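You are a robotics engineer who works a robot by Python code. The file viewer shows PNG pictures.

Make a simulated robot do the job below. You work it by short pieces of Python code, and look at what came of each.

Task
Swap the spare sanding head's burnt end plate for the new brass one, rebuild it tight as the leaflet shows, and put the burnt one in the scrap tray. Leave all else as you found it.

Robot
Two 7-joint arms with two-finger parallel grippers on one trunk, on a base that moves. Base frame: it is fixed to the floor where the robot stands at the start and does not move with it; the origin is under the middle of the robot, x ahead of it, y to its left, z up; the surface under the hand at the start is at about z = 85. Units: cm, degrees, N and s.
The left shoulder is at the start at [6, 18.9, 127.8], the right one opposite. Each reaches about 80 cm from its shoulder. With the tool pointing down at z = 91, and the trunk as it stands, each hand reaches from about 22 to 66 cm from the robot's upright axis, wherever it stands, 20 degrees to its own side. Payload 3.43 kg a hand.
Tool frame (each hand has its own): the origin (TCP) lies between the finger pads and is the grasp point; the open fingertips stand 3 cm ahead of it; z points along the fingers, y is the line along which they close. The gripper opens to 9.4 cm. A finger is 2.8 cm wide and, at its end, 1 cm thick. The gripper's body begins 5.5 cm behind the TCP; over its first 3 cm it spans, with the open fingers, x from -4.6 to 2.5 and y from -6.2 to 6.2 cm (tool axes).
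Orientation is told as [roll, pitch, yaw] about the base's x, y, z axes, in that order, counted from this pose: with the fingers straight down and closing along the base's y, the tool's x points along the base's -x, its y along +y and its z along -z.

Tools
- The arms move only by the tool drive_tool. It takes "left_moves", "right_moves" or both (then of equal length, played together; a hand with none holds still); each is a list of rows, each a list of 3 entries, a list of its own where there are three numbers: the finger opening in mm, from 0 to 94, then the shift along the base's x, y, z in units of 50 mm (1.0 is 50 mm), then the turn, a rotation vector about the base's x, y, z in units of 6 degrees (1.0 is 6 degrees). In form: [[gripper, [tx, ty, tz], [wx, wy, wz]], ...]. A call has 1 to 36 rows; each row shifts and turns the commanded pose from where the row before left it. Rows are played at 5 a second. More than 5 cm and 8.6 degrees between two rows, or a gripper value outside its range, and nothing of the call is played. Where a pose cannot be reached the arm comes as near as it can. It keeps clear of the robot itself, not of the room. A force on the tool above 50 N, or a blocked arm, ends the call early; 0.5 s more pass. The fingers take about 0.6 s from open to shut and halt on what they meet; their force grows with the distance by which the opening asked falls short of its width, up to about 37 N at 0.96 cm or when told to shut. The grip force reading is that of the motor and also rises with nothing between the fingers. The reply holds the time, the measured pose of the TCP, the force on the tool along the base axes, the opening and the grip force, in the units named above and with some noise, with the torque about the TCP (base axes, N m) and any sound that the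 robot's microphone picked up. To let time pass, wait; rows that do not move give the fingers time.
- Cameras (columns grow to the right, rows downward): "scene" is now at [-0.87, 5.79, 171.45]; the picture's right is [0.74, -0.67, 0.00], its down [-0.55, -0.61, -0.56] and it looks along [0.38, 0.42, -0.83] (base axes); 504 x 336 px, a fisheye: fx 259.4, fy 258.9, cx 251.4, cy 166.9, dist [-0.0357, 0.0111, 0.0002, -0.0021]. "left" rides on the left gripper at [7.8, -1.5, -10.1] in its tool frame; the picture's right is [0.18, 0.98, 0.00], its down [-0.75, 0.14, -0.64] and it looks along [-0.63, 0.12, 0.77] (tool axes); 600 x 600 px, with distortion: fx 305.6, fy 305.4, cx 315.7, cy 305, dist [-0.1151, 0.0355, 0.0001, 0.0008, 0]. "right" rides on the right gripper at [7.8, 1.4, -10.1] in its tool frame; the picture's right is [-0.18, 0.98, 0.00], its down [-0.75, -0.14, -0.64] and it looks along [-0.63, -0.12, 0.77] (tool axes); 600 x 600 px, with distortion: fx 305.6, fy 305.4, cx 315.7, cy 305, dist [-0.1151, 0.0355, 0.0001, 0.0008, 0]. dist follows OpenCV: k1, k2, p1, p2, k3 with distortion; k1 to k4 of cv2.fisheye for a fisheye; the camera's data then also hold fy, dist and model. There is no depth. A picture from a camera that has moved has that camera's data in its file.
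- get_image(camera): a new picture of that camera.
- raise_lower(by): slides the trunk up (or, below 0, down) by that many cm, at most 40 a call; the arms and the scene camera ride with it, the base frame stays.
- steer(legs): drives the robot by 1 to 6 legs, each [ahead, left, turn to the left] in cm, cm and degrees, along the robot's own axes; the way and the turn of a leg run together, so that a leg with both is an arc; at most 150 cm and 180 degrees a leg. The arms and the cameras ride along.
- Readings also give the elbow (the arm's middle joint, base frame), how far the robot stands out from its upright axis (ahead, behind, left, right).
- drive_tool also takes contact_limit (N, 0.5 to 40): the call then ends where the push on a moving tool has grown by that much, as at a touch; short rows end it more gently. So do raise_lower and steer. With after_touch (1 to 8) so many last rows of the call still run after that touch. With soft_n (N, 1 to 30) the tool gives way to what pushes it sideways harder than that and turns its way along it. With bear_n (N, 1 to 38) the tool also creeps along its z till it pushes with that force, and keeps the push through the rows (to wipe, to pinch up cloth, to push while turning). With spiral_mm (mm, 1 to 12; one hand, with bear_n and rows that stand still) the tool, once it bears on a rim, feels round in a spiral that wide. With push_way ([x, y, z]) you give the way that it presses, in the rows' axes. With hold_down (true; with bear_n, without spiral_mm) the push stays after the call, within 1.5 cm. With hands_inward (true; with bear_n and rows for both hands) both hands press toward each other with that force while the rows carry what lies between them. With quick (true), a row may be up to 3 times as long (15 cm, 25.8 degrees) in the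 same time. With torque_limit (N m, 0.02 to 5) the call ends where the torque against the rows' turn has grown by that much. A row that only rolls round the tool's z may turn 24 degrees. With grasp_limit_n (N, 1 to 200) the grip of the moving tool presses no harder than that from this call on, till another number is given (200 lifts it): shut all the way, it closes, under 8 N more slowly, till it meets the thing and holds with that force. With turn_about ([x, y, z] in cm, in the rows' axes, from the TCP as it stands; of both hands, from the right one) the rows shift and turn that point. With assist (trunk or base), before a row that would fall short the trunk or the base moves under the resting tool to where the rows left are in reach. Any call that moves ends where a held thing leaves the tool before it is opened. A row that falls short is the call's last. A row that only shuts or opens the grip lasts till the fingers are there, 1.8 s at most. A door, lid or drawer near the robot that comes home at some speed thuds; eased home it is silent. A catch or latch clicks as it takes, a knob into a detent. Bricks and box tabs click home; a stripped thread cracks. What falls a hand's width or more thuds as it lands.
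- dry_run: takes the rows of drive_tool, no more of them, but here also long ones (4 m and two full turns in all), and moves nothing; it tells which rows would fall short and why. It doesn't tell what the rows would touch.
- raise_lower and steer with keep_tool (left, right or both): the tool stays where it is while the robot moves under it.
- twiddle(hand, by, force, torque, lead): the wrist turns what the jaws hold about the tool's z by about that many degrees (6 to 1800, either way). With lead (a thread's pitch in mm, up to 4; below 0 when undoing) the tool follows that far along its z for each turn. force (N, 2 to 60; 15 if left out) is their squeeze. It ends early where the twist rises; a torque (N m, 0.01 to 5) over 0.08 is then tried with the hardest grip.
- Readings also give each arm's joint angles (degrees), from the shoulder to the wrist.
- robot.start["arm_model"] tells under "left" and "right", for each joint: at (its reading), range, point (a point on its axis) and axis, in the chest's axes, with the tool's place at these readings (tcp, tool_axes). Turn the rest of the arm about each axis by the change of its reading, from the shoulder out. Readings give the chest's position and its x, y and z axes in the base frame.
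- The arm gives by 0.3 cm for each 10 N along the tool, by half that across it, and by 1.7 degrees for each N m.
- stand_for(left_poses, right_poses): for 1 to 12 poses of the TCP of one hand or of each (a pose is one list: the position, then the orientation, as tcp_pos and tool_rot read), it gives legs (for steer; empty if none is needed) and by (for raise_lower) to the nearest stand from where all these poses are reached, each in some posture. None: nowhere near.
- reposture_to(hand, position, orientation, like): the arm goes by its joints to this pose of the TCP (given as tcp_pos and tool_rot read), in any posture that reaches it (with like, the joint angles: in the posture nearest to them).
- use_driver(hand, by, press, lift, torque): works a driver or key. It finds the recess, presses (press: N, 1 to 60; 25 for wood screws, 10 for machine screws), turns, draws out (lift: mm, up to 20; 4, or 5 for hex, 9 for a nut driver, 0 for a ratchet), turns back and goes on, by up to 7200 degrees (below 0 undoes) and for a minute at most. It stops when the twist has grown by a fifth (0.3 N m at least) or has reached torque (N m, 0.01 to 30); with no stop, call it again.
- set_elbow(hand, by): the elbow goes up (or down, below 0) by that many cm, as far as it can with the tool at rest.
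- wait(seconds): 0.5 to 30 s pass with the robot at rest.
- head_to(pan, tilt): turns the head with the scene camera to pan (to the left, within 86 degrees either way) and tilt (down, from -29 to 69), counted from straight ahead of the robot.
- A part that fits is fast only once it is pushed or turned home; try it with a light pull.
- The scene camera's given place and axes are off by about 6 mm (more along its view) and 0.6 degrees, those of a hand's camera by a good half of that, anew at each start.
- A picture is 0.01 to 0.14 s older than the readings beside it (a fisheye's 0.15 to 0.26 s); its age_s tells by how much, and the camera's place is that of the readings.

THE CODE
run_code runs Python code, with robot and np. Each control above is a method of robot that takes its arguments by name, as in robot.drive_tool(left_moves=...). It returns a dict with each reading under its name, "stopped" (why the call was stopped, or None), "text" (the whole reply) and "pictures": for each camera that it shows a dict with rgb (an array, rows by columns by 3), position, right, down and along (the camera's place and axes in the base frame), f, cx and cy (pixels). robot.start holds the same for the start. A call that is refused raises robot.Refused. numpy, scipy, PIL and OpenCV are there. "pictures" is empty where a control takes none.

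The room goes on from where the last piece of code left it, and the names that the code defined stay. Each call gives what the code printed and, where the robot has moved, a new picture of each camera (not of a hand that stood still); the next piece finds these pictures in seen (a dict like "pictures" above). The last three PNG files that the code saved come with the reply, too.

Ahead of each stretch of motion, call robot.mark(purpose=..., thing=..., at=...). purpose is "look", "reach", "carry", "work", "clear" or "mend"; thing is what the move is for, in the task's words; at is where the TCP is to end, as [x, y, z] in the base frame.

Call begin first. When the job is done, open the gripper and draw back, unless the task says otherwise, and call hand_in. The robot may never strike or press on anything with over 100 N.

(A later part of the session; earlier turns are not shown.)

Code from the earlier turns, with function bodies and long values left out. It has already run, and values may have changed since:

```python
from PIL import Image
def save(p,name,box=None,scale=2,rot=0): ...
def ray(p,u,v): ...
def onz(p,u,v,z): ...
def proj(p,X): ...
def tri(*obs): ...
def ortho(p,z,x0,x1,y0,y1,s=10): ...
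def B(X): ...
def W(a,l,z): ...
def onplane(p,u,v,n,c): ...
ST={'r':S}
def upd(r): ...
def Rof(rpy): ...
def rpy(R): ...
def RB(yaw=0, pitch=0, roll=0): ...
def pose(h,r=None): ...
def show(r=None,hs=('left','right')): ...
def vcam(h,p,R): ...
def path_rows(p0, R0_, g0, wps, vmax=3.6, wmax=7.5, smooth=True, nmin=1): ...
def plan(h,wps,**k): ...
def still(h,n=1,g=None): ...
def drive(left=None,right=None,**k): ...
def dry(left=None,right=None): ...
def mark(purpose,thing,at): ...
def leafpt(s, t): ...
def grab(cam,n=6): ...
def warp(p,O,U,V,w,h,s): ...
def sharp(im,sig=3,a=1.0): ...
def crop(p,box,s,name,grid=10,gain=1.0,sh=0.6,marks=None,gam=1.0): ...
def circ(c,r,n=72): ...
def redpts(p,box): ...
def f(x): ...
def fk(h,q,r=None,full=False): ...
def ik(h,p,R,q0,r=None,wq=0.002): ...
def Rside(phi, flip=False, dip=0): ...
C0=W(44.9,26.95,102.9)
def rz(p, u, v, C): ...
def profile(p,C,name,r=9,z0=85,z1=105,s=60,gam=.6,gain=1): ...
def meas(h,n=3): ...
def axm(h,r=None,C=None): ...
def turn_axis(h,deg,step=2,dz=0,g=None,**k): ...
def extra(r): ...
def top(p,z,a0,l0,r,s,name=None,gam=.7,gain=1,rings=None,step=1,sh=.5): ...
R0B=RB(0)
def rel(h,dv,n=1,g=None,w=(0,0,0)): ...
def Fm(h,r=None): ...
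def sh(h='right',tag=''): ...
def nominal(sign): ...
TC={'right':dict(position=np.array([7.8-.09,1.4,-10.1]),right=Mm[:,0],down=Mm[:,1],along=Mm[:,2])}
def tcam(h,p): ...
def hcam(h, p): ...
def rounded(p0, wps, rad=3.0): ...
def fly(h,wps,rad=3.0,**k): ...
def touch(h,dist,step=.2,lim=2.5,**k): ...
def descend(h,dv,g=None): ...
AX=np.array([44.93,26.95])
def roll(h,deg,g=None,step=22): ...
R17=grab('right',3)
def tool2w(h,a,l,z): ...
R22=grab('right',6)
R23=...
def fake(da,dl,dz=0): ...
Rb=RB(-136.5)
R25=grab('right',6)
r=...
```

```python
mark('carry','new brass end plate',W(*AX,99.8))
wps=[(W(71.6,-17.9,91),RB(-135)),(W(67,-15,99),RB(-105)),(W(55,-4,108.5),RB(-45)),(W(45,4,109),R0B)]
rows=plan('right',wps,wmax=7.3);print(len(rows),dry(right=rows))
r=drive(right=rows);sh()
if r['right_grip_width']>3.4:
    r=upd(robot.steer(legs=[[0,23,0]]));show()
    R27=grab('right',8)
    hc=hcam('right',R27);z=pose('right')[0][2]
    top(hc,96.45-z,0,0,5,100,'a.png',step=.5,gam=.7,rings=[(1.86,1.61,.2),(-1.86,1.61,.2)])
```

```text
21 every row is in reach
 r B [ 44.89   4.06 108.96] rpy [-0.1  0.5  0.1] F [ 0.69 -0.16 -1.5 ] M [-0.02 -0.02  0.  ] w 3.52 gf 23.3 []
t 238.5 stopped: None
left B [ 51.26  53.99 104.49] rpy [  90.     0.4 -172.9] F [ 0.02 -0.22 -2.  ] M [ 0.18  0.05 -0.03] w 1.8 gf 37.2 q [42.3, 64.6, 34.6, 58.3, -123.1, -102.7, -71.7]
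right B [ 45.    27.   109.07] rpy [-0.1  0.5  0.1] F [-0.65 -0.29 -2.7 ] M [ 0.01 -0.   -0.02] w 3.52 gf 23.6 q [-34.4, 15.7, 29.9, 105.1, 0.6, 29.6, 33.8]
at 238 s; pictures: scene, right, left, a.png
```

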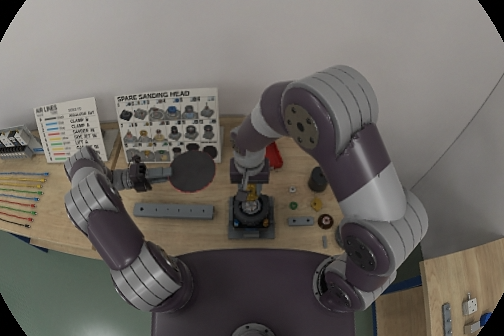

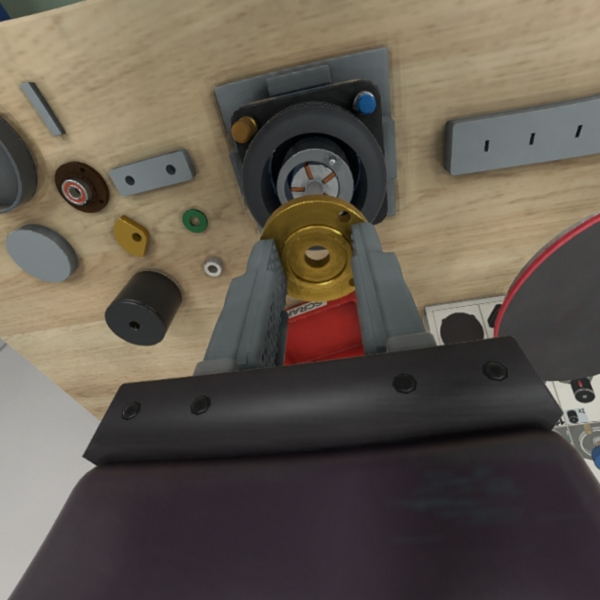

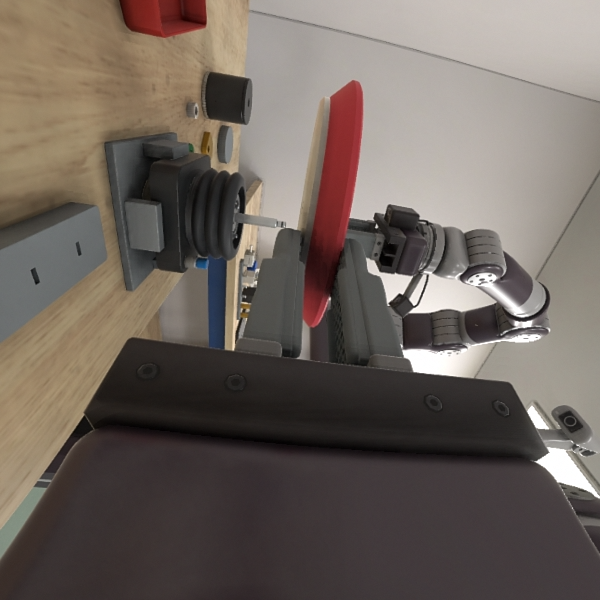

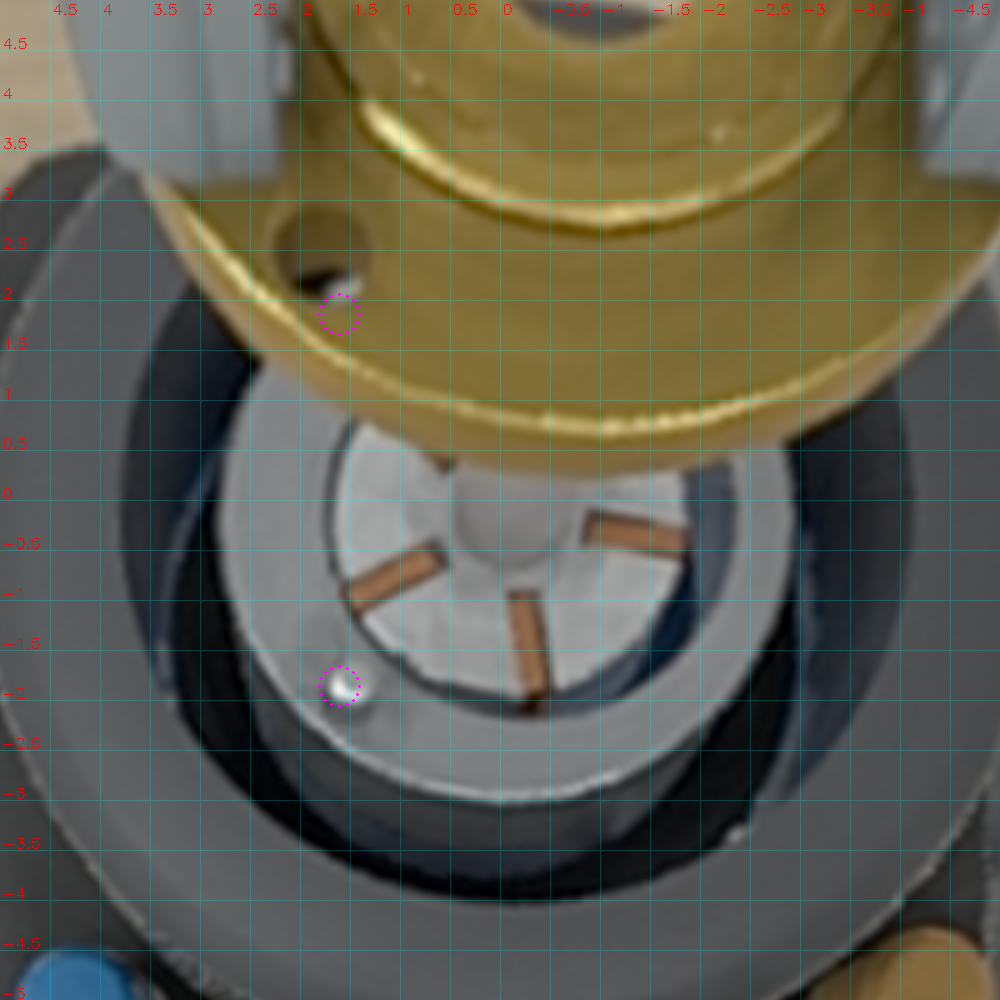

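```python
r=drive(right=rel('right',W(-.08,-.04,-2.2),3,w=W(.05,-.3,-.1)));sh()
r=drive(right=rel('right',[0,0,-6.1],16),contact_limit=4);sh()
R28=grab('right',6);L22=grab('left',4)
hc=hcam('right',R28);z=pose('right')[0][2]
a=top(hc,-3.0,0,0,3.5,100,None,step=.5,gam=.8,rings=[(-1.86,1.61,.27),(0,0,.635)])
b=top(hc,95.9-z,0,0,3.5,100,None,step=.5,gam=.8,rings=[(0,0,2.9)])
Image.fromarray(np.hstack([a,b])).save('a.png')
profile(L22,C0,'b.png',r=7,z0=93,z1=104,s=70,gam=.6)
```

```text
r B [ 44.98  27.06 106.87] rpy [-0.1  0.1 -0.1] F [ 0.57  0.64 -1.1 ] M [ 0.01 -0.    0.  ] w 3.52 gf 23.8 []
 r B [ 44.83  27.21 100.67] rpy [-0.1  0.1 -0.1] F [ 0.23  0.88 -1.8 ] M [0.04 0.01 0.02] w 3.52 gf 24.4 []
at 243 s; pictures: scene, right, a.png, b.png
```

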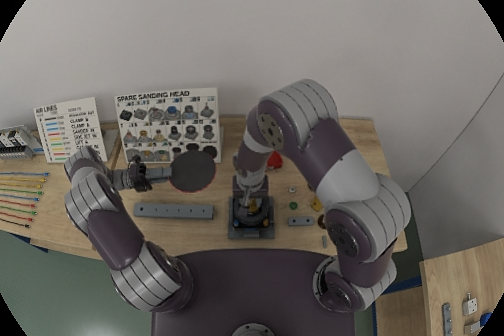

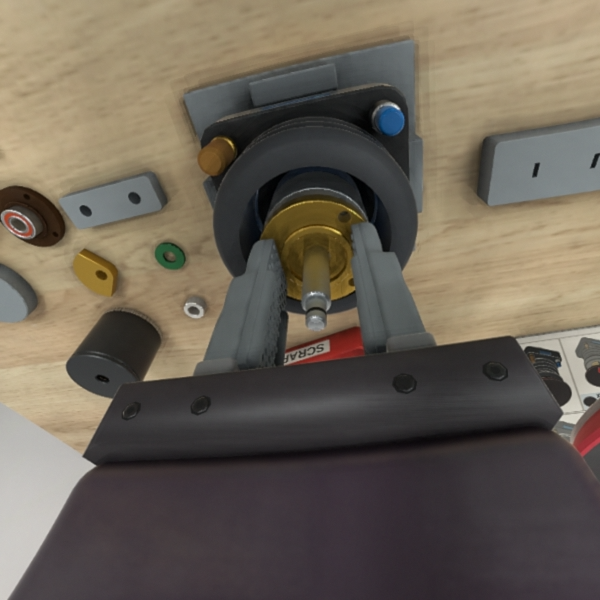

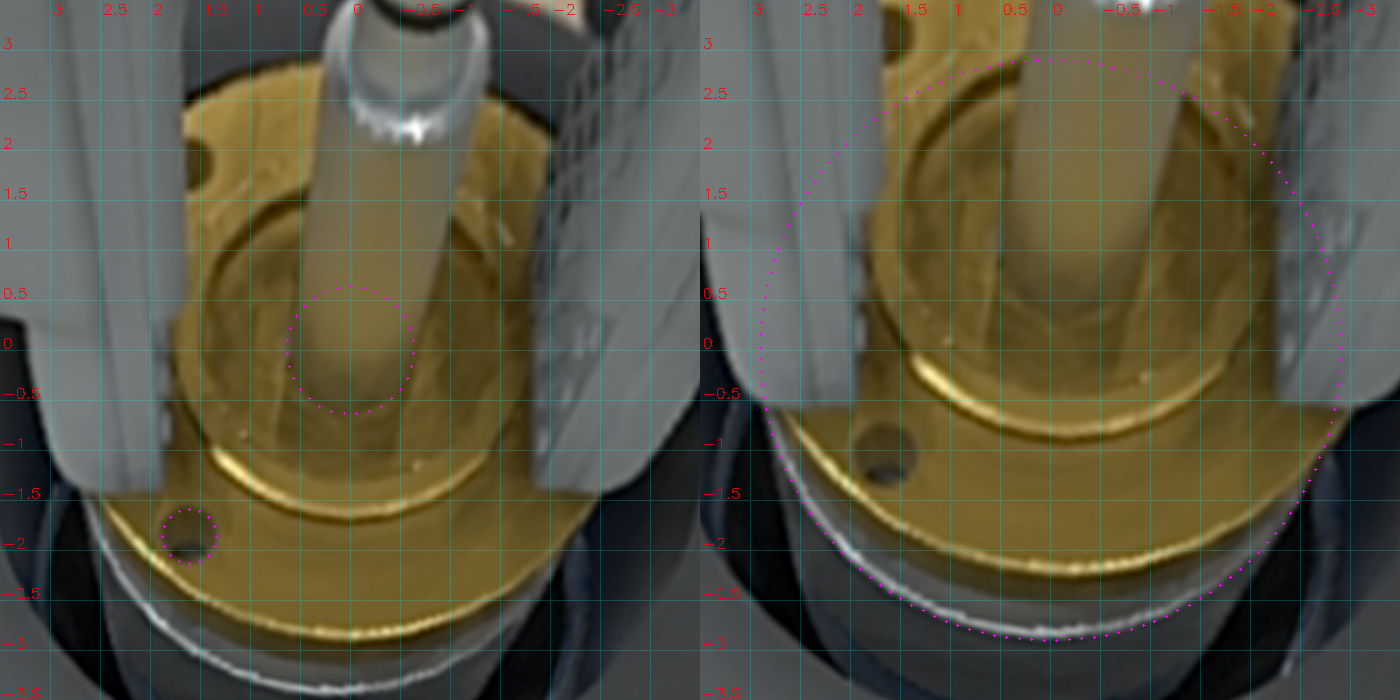

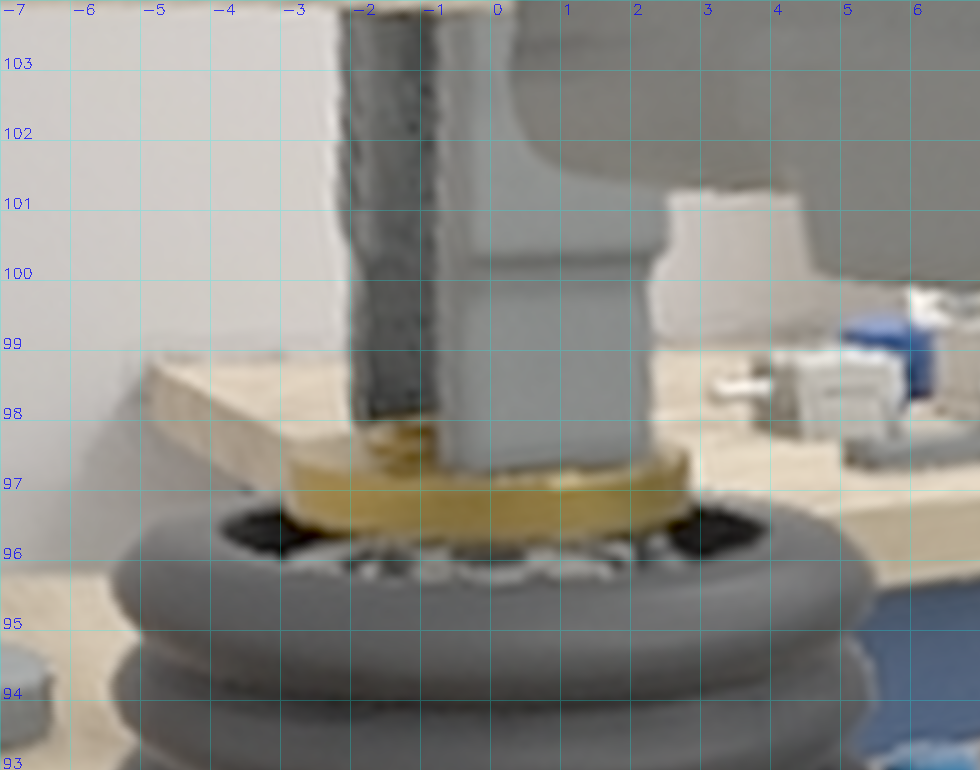

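```python
r=touch('right',1.4,step=.14,lim=4);sh()
R29=grab('right',6);L23=grab('left',4)
a=top(hcam('right',R29),-3.0,0,0,3.5,100,None,step=.5,gam=.8)
b=top(hcam('right',R22),-3.0,0,0,3.5,100,None,step=.5,gam=.5)
Image.fromarray(np.hstack([a,b])).save('a.png')
```

```text
r B [44.84 27.06 99.9 ] rpy [-0.1  0.1  0. ] F [-0.76 -0.03 -1.5 ] M [-0.04 -0.01  0.  ] w 3.52 gf 23.9 ['stopped in row 8 (right hand): the force on the tool changed by as much as was asked; the commanded pose now l']
at 245 s; pictures: scene, right, a.png
```

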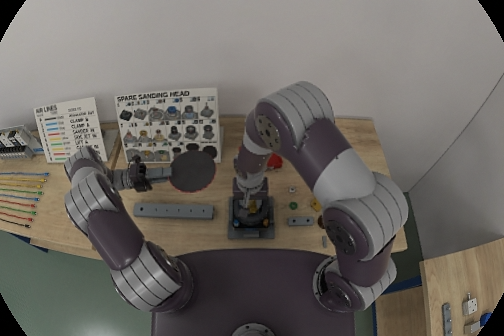

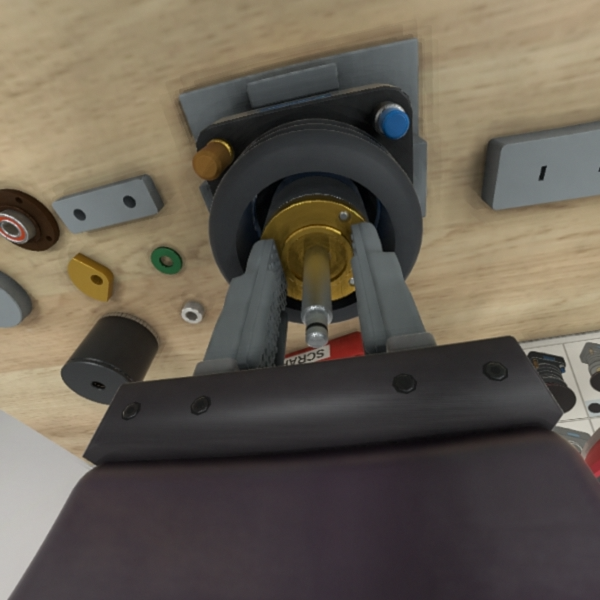

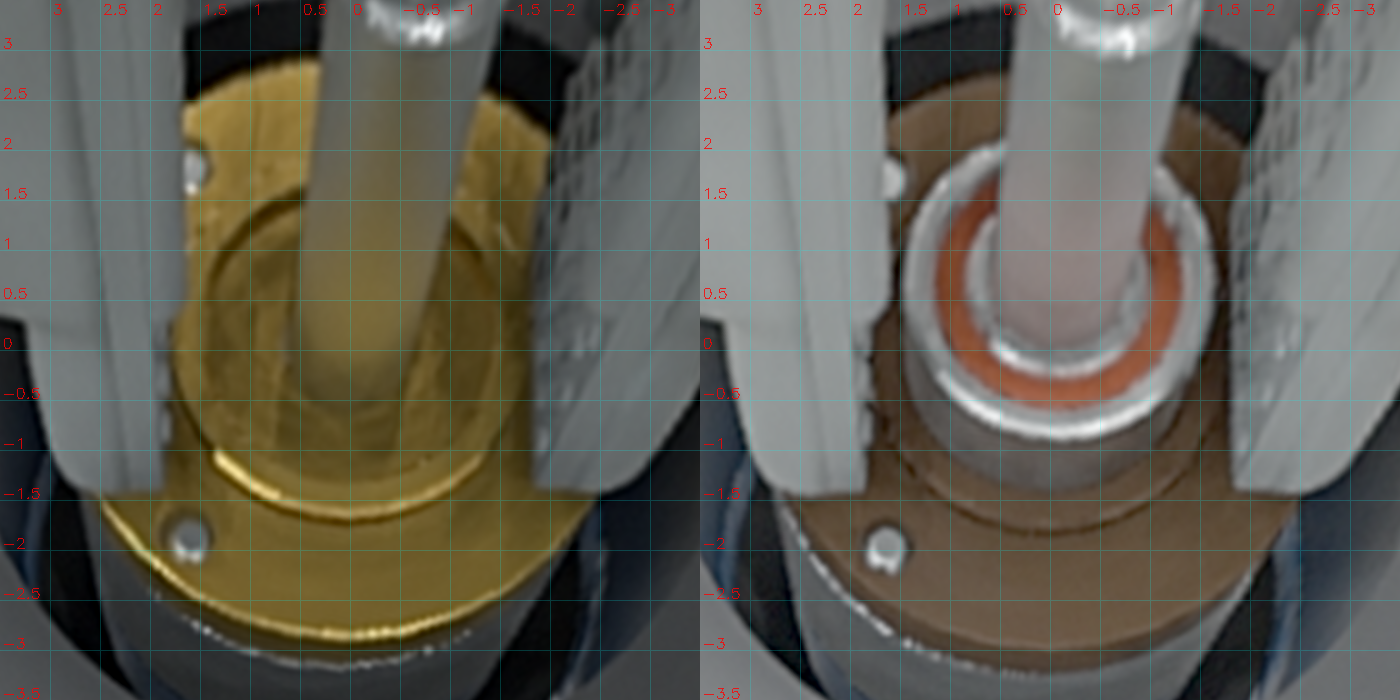

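```python
mark('work','new brass end plate',W(*AX,99.75))
r=drive(right=rel('right',[0,0,-.25])+still('right',2));sh()
mark('clear','new brass end plate',W(*AX,106.5))
r=drive(right=rel('right',[0,0,.15],1,g=38)+still('right',1,42));sh()
R30=grab('right',4)
mark('reach','bearing',W(42.6,.25,89.35))
r=drive(right=fly('right',[(W(44.9,27.05,108),R0B,42),(W(43,3,106),R0B,40),(W(42.65,.25,91.5),R0B,38)],rad=4.5));sh()
R31=grab('right',6)
a=top(hcam('right',R31),85.87-pose('right')[0][2],0,0,3.5,100,None,step=.5,gam=.6,rings=[(0,0,2.9)])
b=top(hcam('right',R31),87.1-pose('right')[0][2],0,0,3.5,100,None,step=.5,gam=.6,rings=[(0,0,1.4)])
Image.fromarray(np.hstack([a,b])).save('a.png')
L24=grab('left',6);profile(L24,C0,'b.png',r=7,z0=93,z1=104,s=70,gam=.6)
```

```text
r B [44.84 27.06 99.9 ] rpy [-0.1  0.   0. ] F [-0.64 -0.95  5.21] M [-0.01  0.01  0.02] w 3.52 gf 23.4 []
 r B [44.88 27.1  99.89] rpy [0.  0.1 0. ] F [-0.57  0.75  0.9 ] M [0.09 0.01 0.05] w 4.25 gf 0.8 []
 r B [42.77  0.24 91.32] rpy [ 0.1 -0.1  0. ] F [-0.18 -1.32 -0.3 ] M [-0.02  0.02  0.03] w 3.84 gf 0.1 []
at 251 s; pictures: scene, right, a.png, b.png
```

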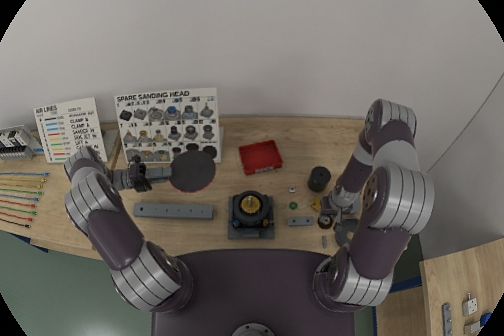

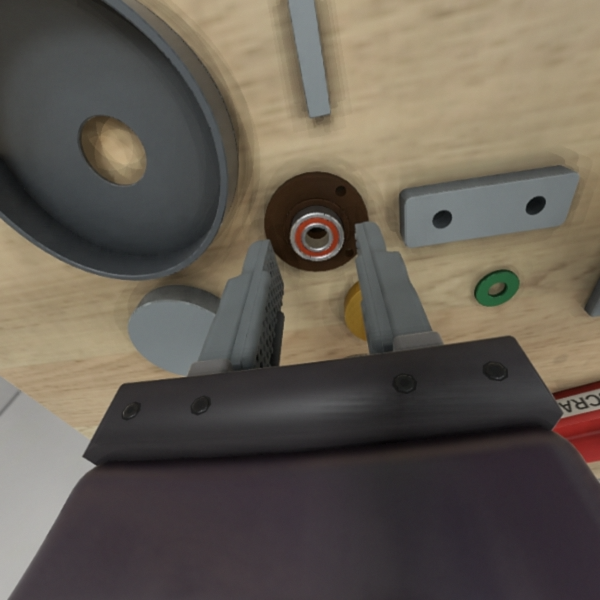

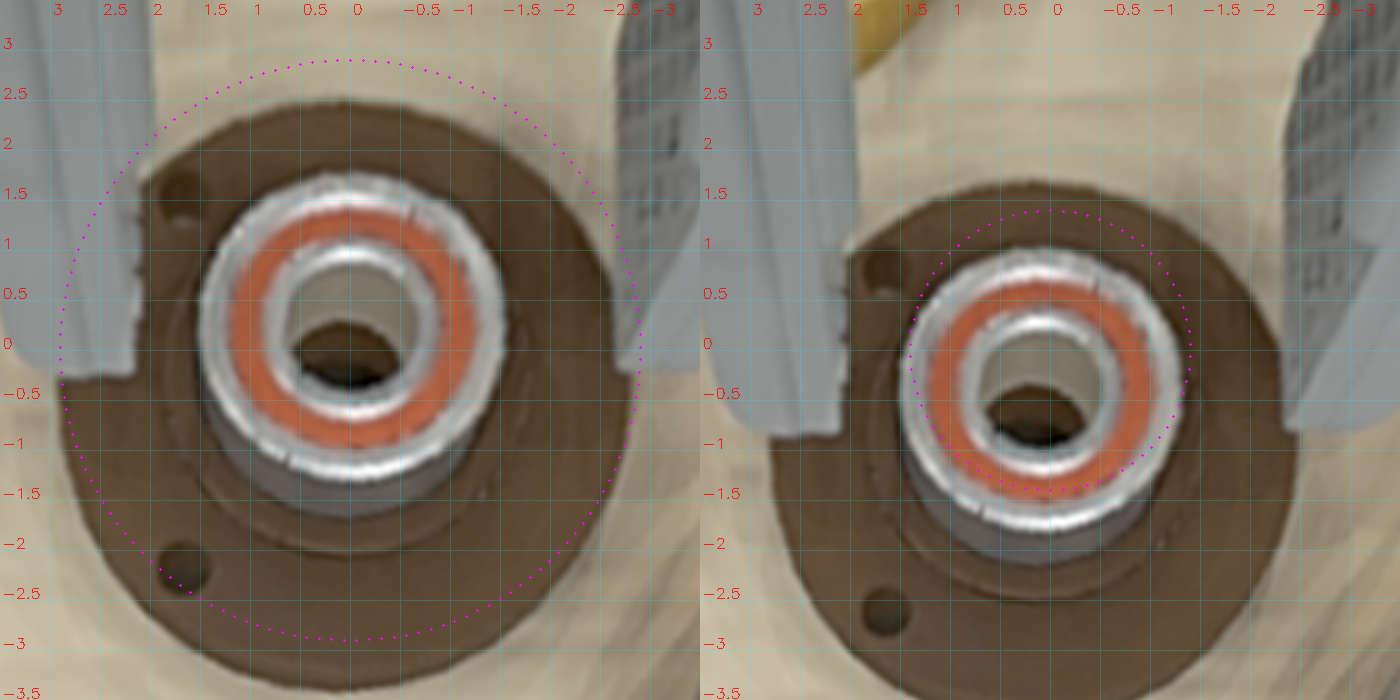

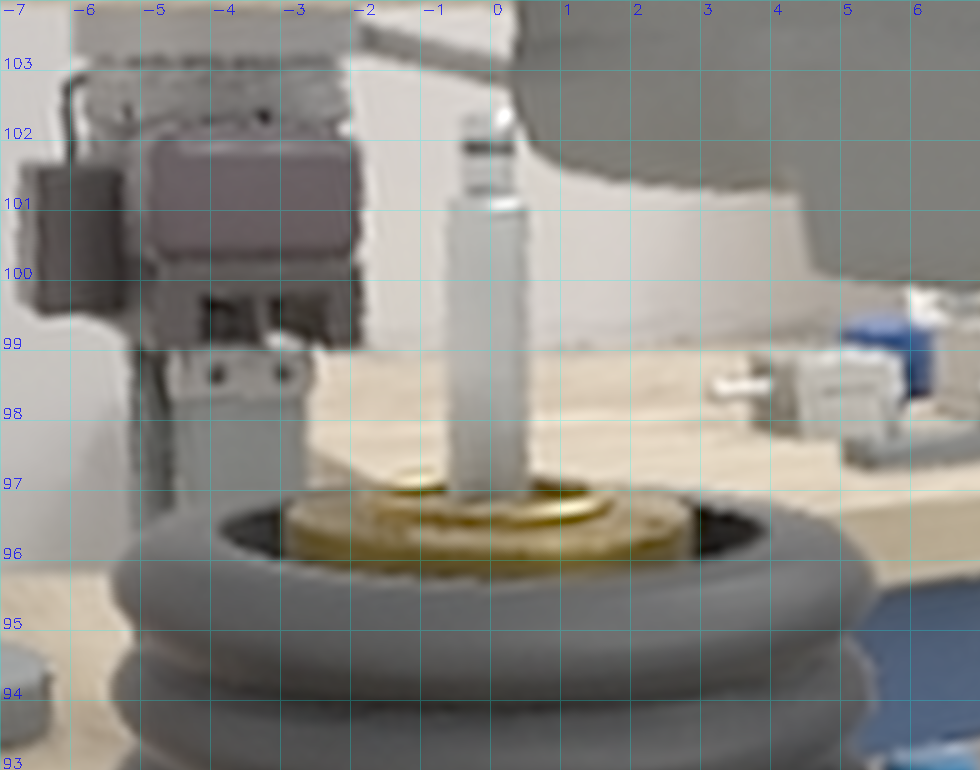

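```python
r=drive(right=descend('right',tool2w('right',-.36,.08,-1.92),37)+still('right',1,31)+still('right',3,22));sh()
if r['right_grip_width']<3:
    mark('carry','bearing',W(*AX,100.3))
    r=drive(right=rel('right',[0,0,1.2],3));sh()
    R32=grab('right',4)
    a=top(hcam('right',R32),-2.33,0,0,3.5,100,'a.png',step=.5,gam=.6,rings=[(0,0,1.4),(0,0,.6)])
```

```text
r B [42.43  0.35 89.42] rpy [ 0.   0.2 -0.1] F [0.1  0.37 0.11] M [0.03 0.02 0.04] w 2.67 gf 17.7 []
 r B [42.48  0.27 90.72] rpy [-0.1  0.1 -0.1] F [-0.19  0.07  0.2 ] M [-0.03 -0.02  0.01] w 2.67 gf 17.5 []
at 254 s; pictures: scene, right, a.png
```

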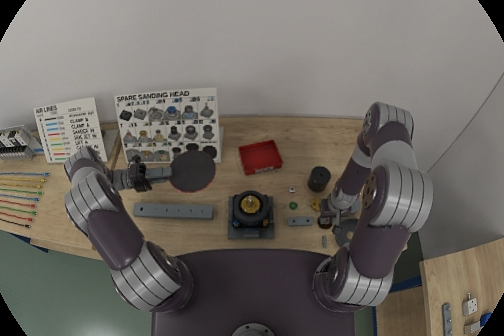

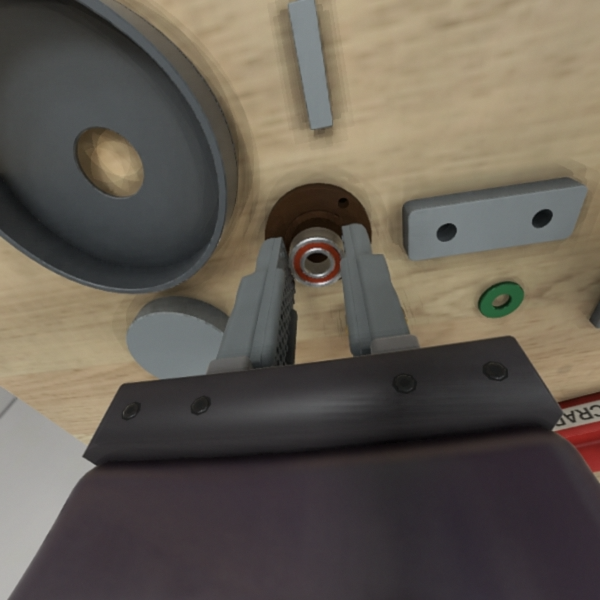

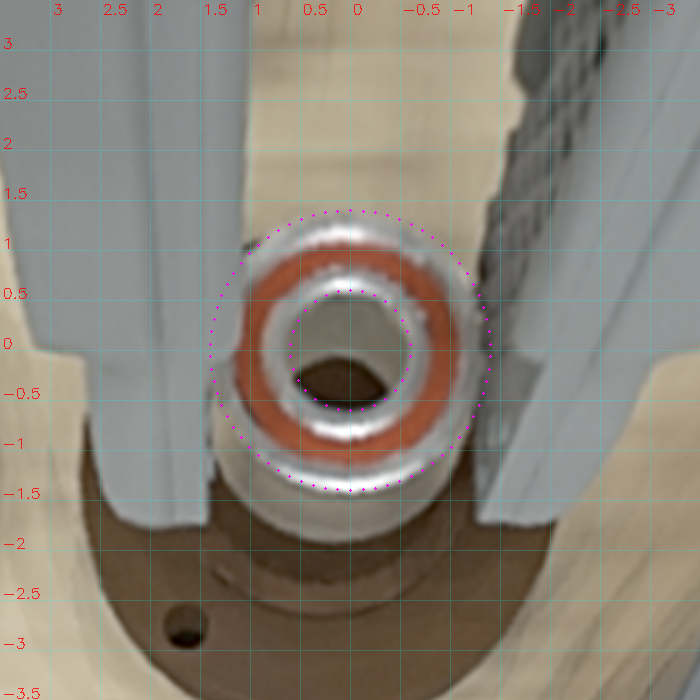

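```python
AX=np.array([44.88,27.03])
r=drive(right=fly('right',[(W(42.8,2,107.5),R0B),(W(*AX,107.5),R0B),(W(*AX,106.6),R0B)],rad=9));sh()
R33=grab('right',6)
top(hcam('right',R33),96.72-pose('right')[0][2],0,0,4,120,'a.png',step=.5,gam=.8,rings=[(0,0,2.9),(-1.86,1.61,.27),(0,0,1.8)])
```

```text
r B [ 44.8   26.92 106.39] rpy [ 0.3 -0.1  0. ] F [ 1.18  0.3  -1.1 ] M [-0.01 -0.02  0.02] w 2.67 gf 17.3 []
at 257 s; pictures: scene, right, a.png
```

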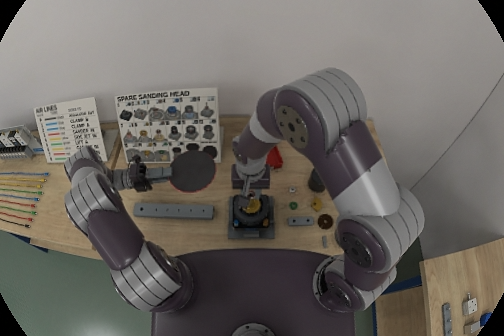

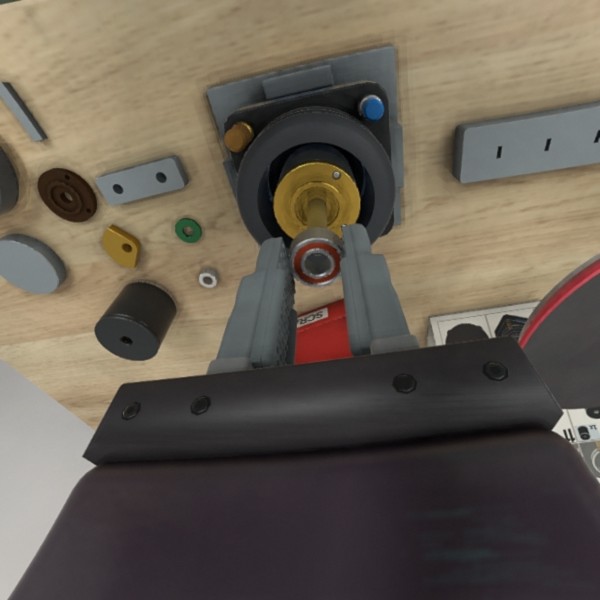

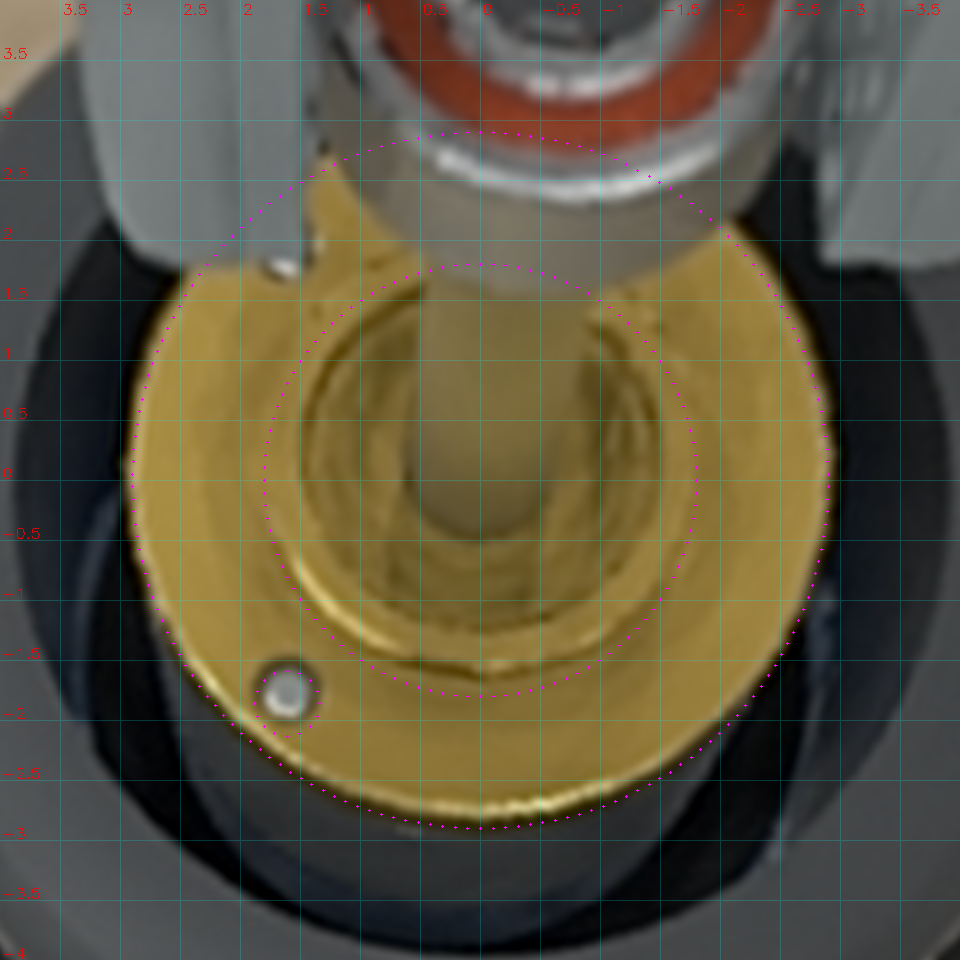

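```python
r=drive(right=rel('right',tool2w('right',.08,.02,-.3),1)+rel('right',[0,0,-5.2],13)+rel('right',[0,0,-1.1],7),contact_limit=4);sh()
z=pose('right')[0][2]
if z<100.5:
    mark('work','bearing',W(*AX,100.3))
    r=drive(right=rel('right',[0,0,-.3])+still('right',2));sh()
R34=grab('right',6)
a=top(hcam('right',R34),96.72-pose('right')[0][2],0,0,3.5,100,'a.png',step=.5,gam=.8)
L25=grab('left',6);profile(L25,C0,'b.png',r=7,z0=93,z1=104,s=70,gam=.6)
```

```text
r B [ 44.83  26.96 100.48] rpy [ 0.2 -0.1  0. ] F [-0.06  0.13 -0.4 ] M [-0.03 -0.01  0.01] w 2.67 gf 18.0 ['stopped in row 19 (right hand): the force on the tool changed by as much as was asked; the commanded pose now ']
 r B [ 44.83  26.97 100.48] rpy [ 0.  -0.1 -0.1] F [-0.32 -0.72  8.33] M [-0.1   0.02 -0.01] w 2.67 gf 17.9 []
at 262 s; pictures: scene, right, a.png, b.png
```

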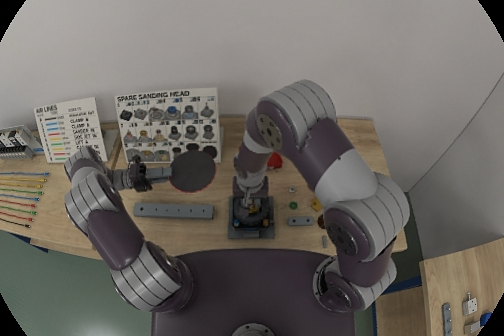

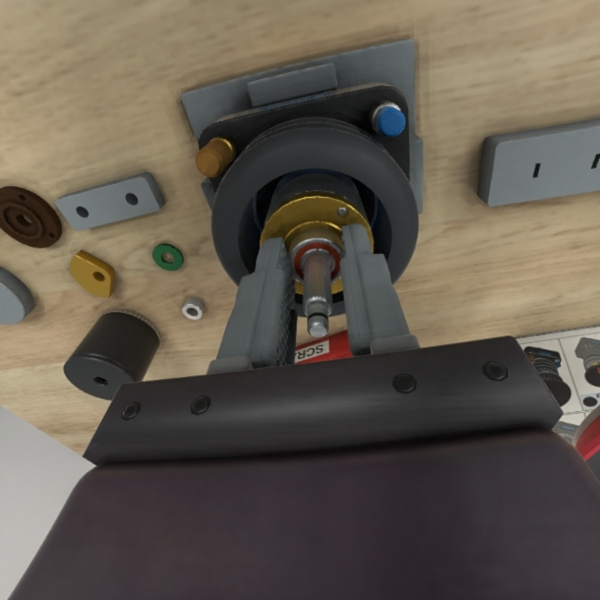

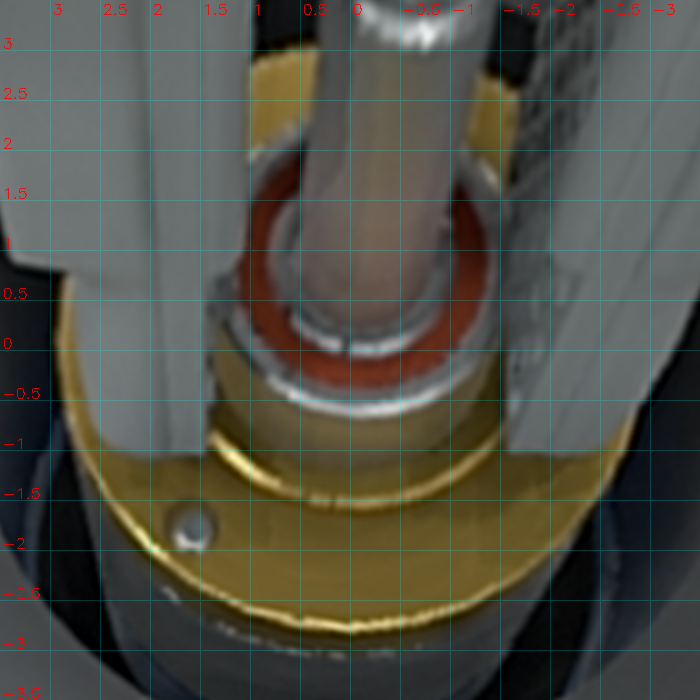

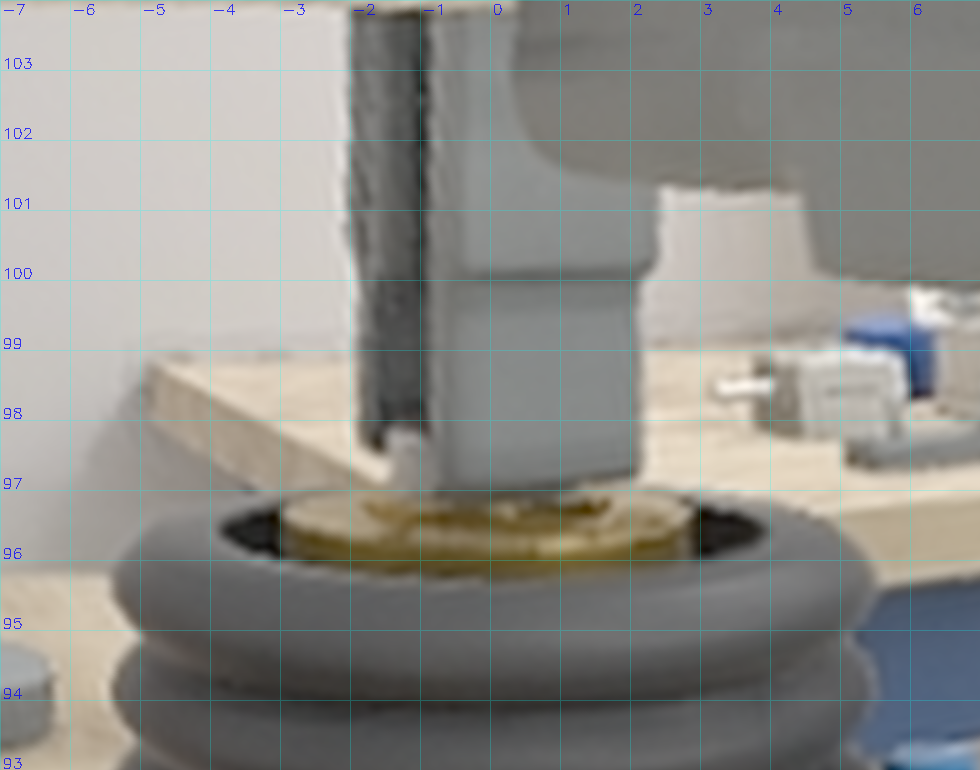

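```python
mark('clear','bearing',W(*AX,106.5))
r=drive(right=rel('right',[0,0,.25],1,g=30)+still('right',1,38))
mark('reach','housing',W(58.0,1.45,93.8))
wps=[(W(44.85,27,103),R0B,38),(W(45.2,26.3,107),RB(8),44),(W(50,16,107.5),RB(40),70),(W(57,3.5,102),RB(80),90),(W(58,1.45,96.3),RB(90),90)]
r=drive(right=plan('right',wps,wmax=7.6));sh()
R35=grab('right',6)
top(hcam('right',R35),92.42-pose('right')[0][2],0,0,5,90,'a.png',step=.5,gam=.6,rings=[(0,0,3.8),(0,0,.75)])
L26=grab('left',6);profile(L26,C0,'b.png',r=7,z0=93,z1=104,s=70,gam=.6)
```

```text
r B [57.92  1.4  96.36] rpy [ 0.4 -0.1 90.2] F [-0.96  0.58  0.2 ] M [ 0.01  0.01 -0.02] w 8.99 gf 0.0 []
at 266 s; pictures: scene, right, a.png, b.png
```

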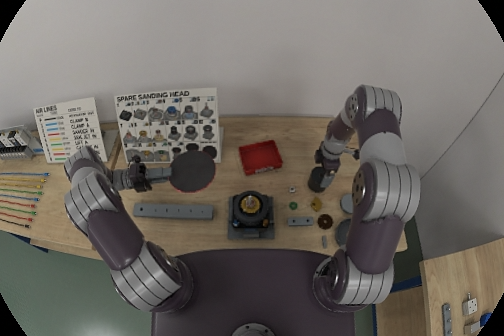

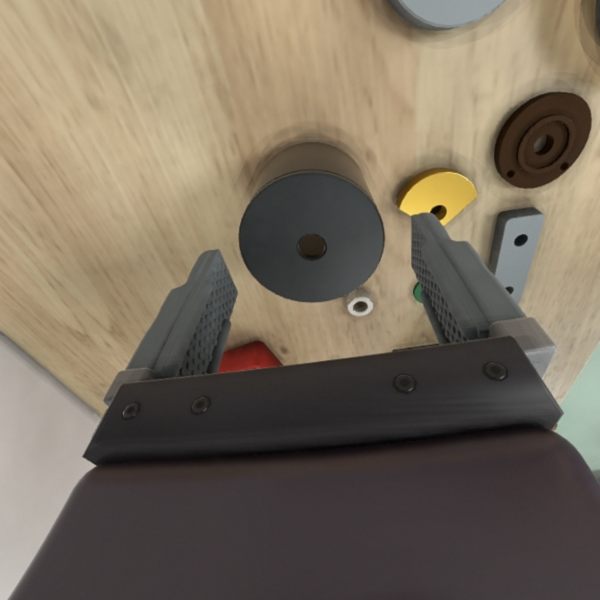

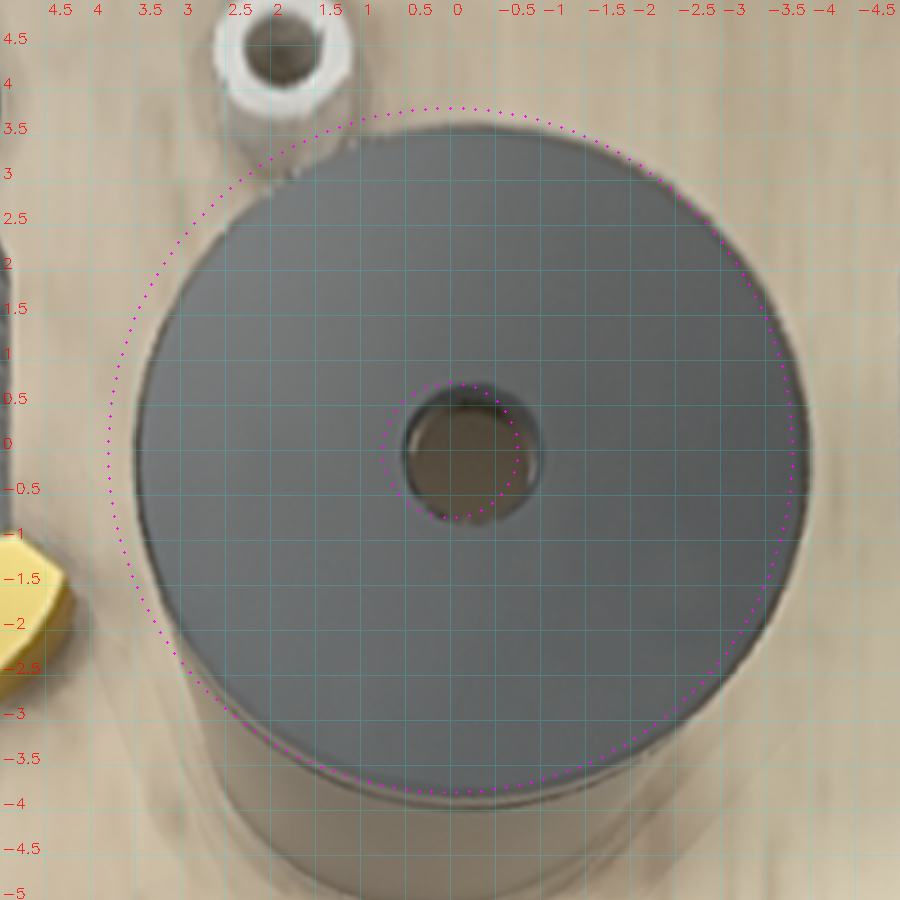

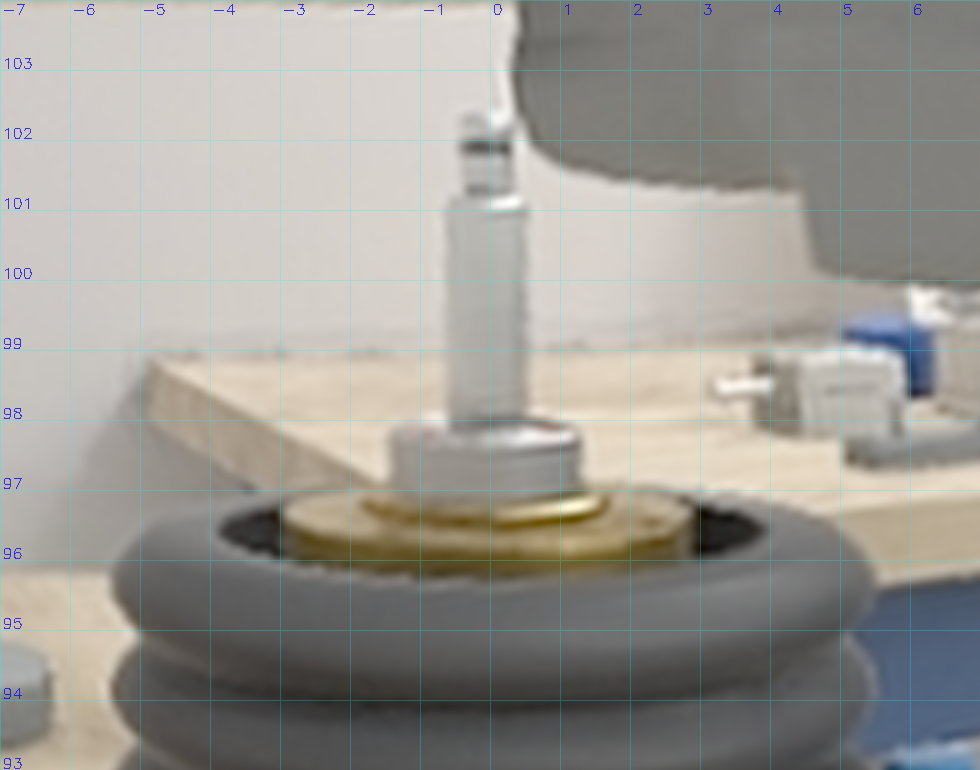

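```python
rows=descend('right',tool2w('right',-.02,-.25,-2.55),88);rows[0][2]=list(W(-.25,.05,0)/6)
r=drive(right=rows+still('right',1,79)+still('right',1,72)+still('right',3,66));sh()
R36=grab('right',4)
a=top(hcam('right',R36),-1.4,0,0,4.5,70,step=1,gam=.55,rings=[(0,0,3.75),(0,0,.75)]);b=top(hcam('right',R17),-1.4,0,0,4.5,70,step=1,gam=.55,rings=[(0,0,3.75),(0,0,.75)])
Image.fromarray(np.hstack([a,b])).save('b.png')
mark('carry','housing',W(*AX,100.5))
wps=[(W(58,1.45,98),RB(92)),(W(56,6,110),RB(120)),(W(49,19,113.5),RB(160)),(W(*AX,113),RB(190)),(W(*AX,108),RB(190))]
rows=plan('right',wps,wmax=7.6);print(dry(right=rows))
r=drive(right=rows);sh()
R37=grab('right',6);L27=grab('left',6)
profile(L27,C0,'a.png',r=7,z0=90,z1=104,s=70,gam=.6)
```

```text
r B [58.19  1.37 93.77] rpy [ 0.1  0.  90.4] F [-0.19  0.63 -0.02] M [ 0.01 -0.06  0.01] w 7.52 gf 36.8 []
every row is in reach
 r B [ 44.85  27.14 108.12] rpy [   0.2   -0.1 -170.2] F [ 0.15 -0.16 -3.8 ] M [-0.03  0.    0.  ] w 7.52 gf 35.9 []
at 273 s; pictures: scene, right, b.png, a.png
```

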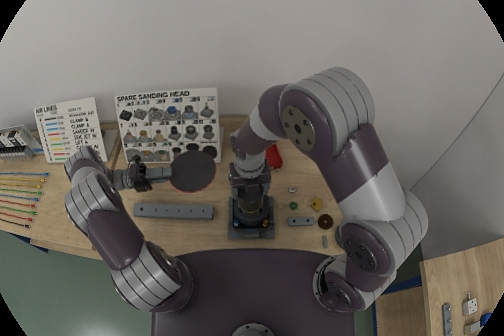

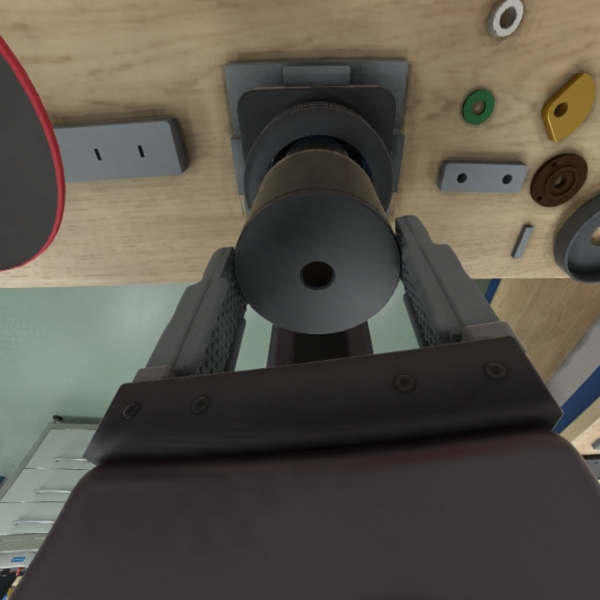

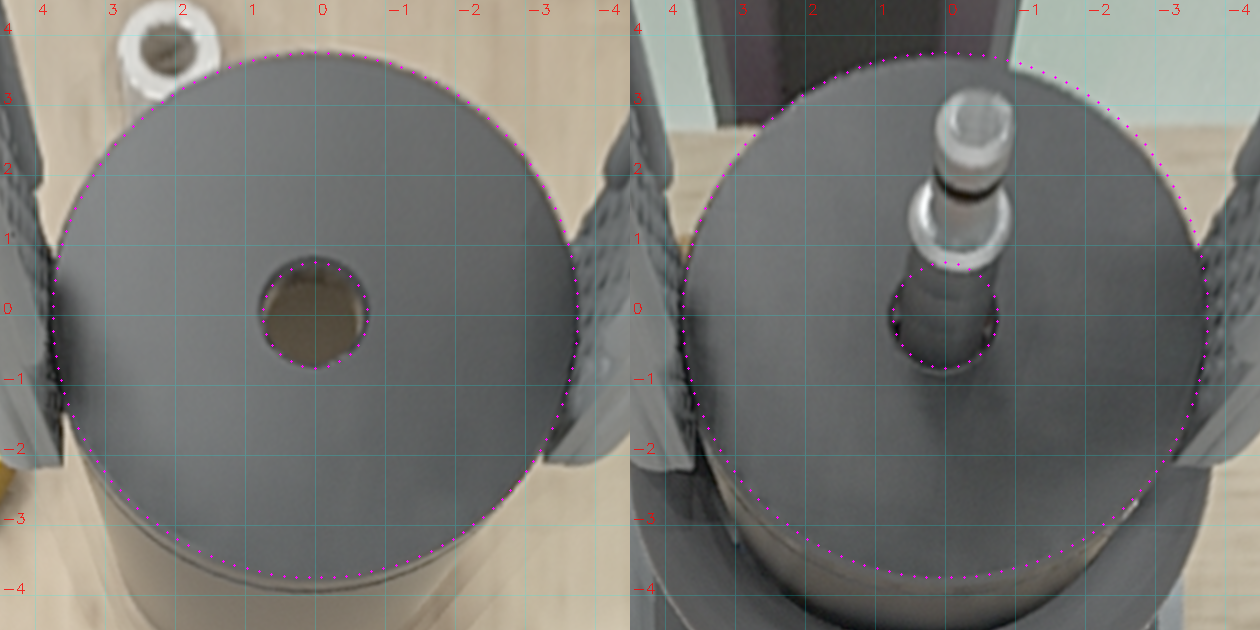

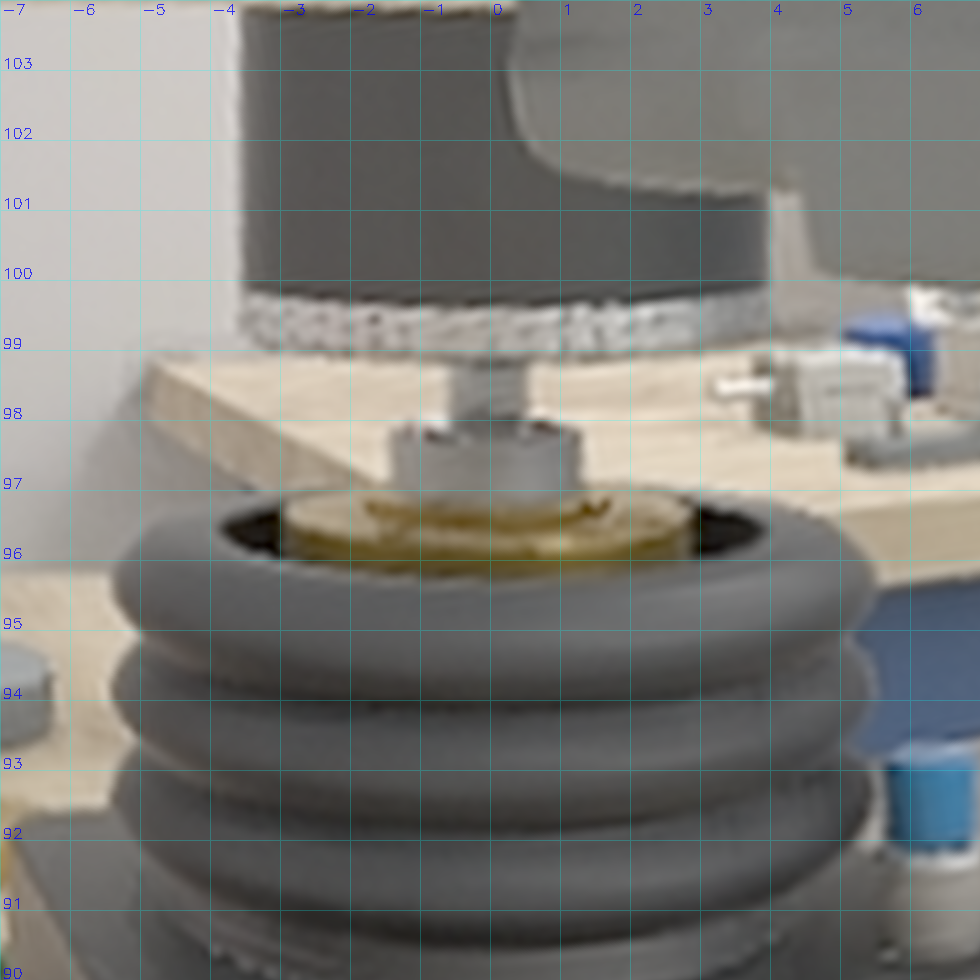

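```python
z=pose('right')[0][2]
a=top(hcam('right',R37),95.8-z,0,0,6.5,50,None,step=1,gam=.5,rings=[(0,0,5.55),(0,0,3.9)])
b=top(hcam('right',R37),91.3-z,0,0,8,40.625,None,step=1,gam=.5)
Image.fromarray(np.hstack([a,b])).save('a.png')
top(R37,91.3,45,27,8,65,'b.png',step=1,gam=.5)
print(B(R37['position']-pose('right')[1]@TC['right']['position']))
```

```text
[ 45.05  27.26 107.95]
at 273 s; pictures: a.png, b.png
```

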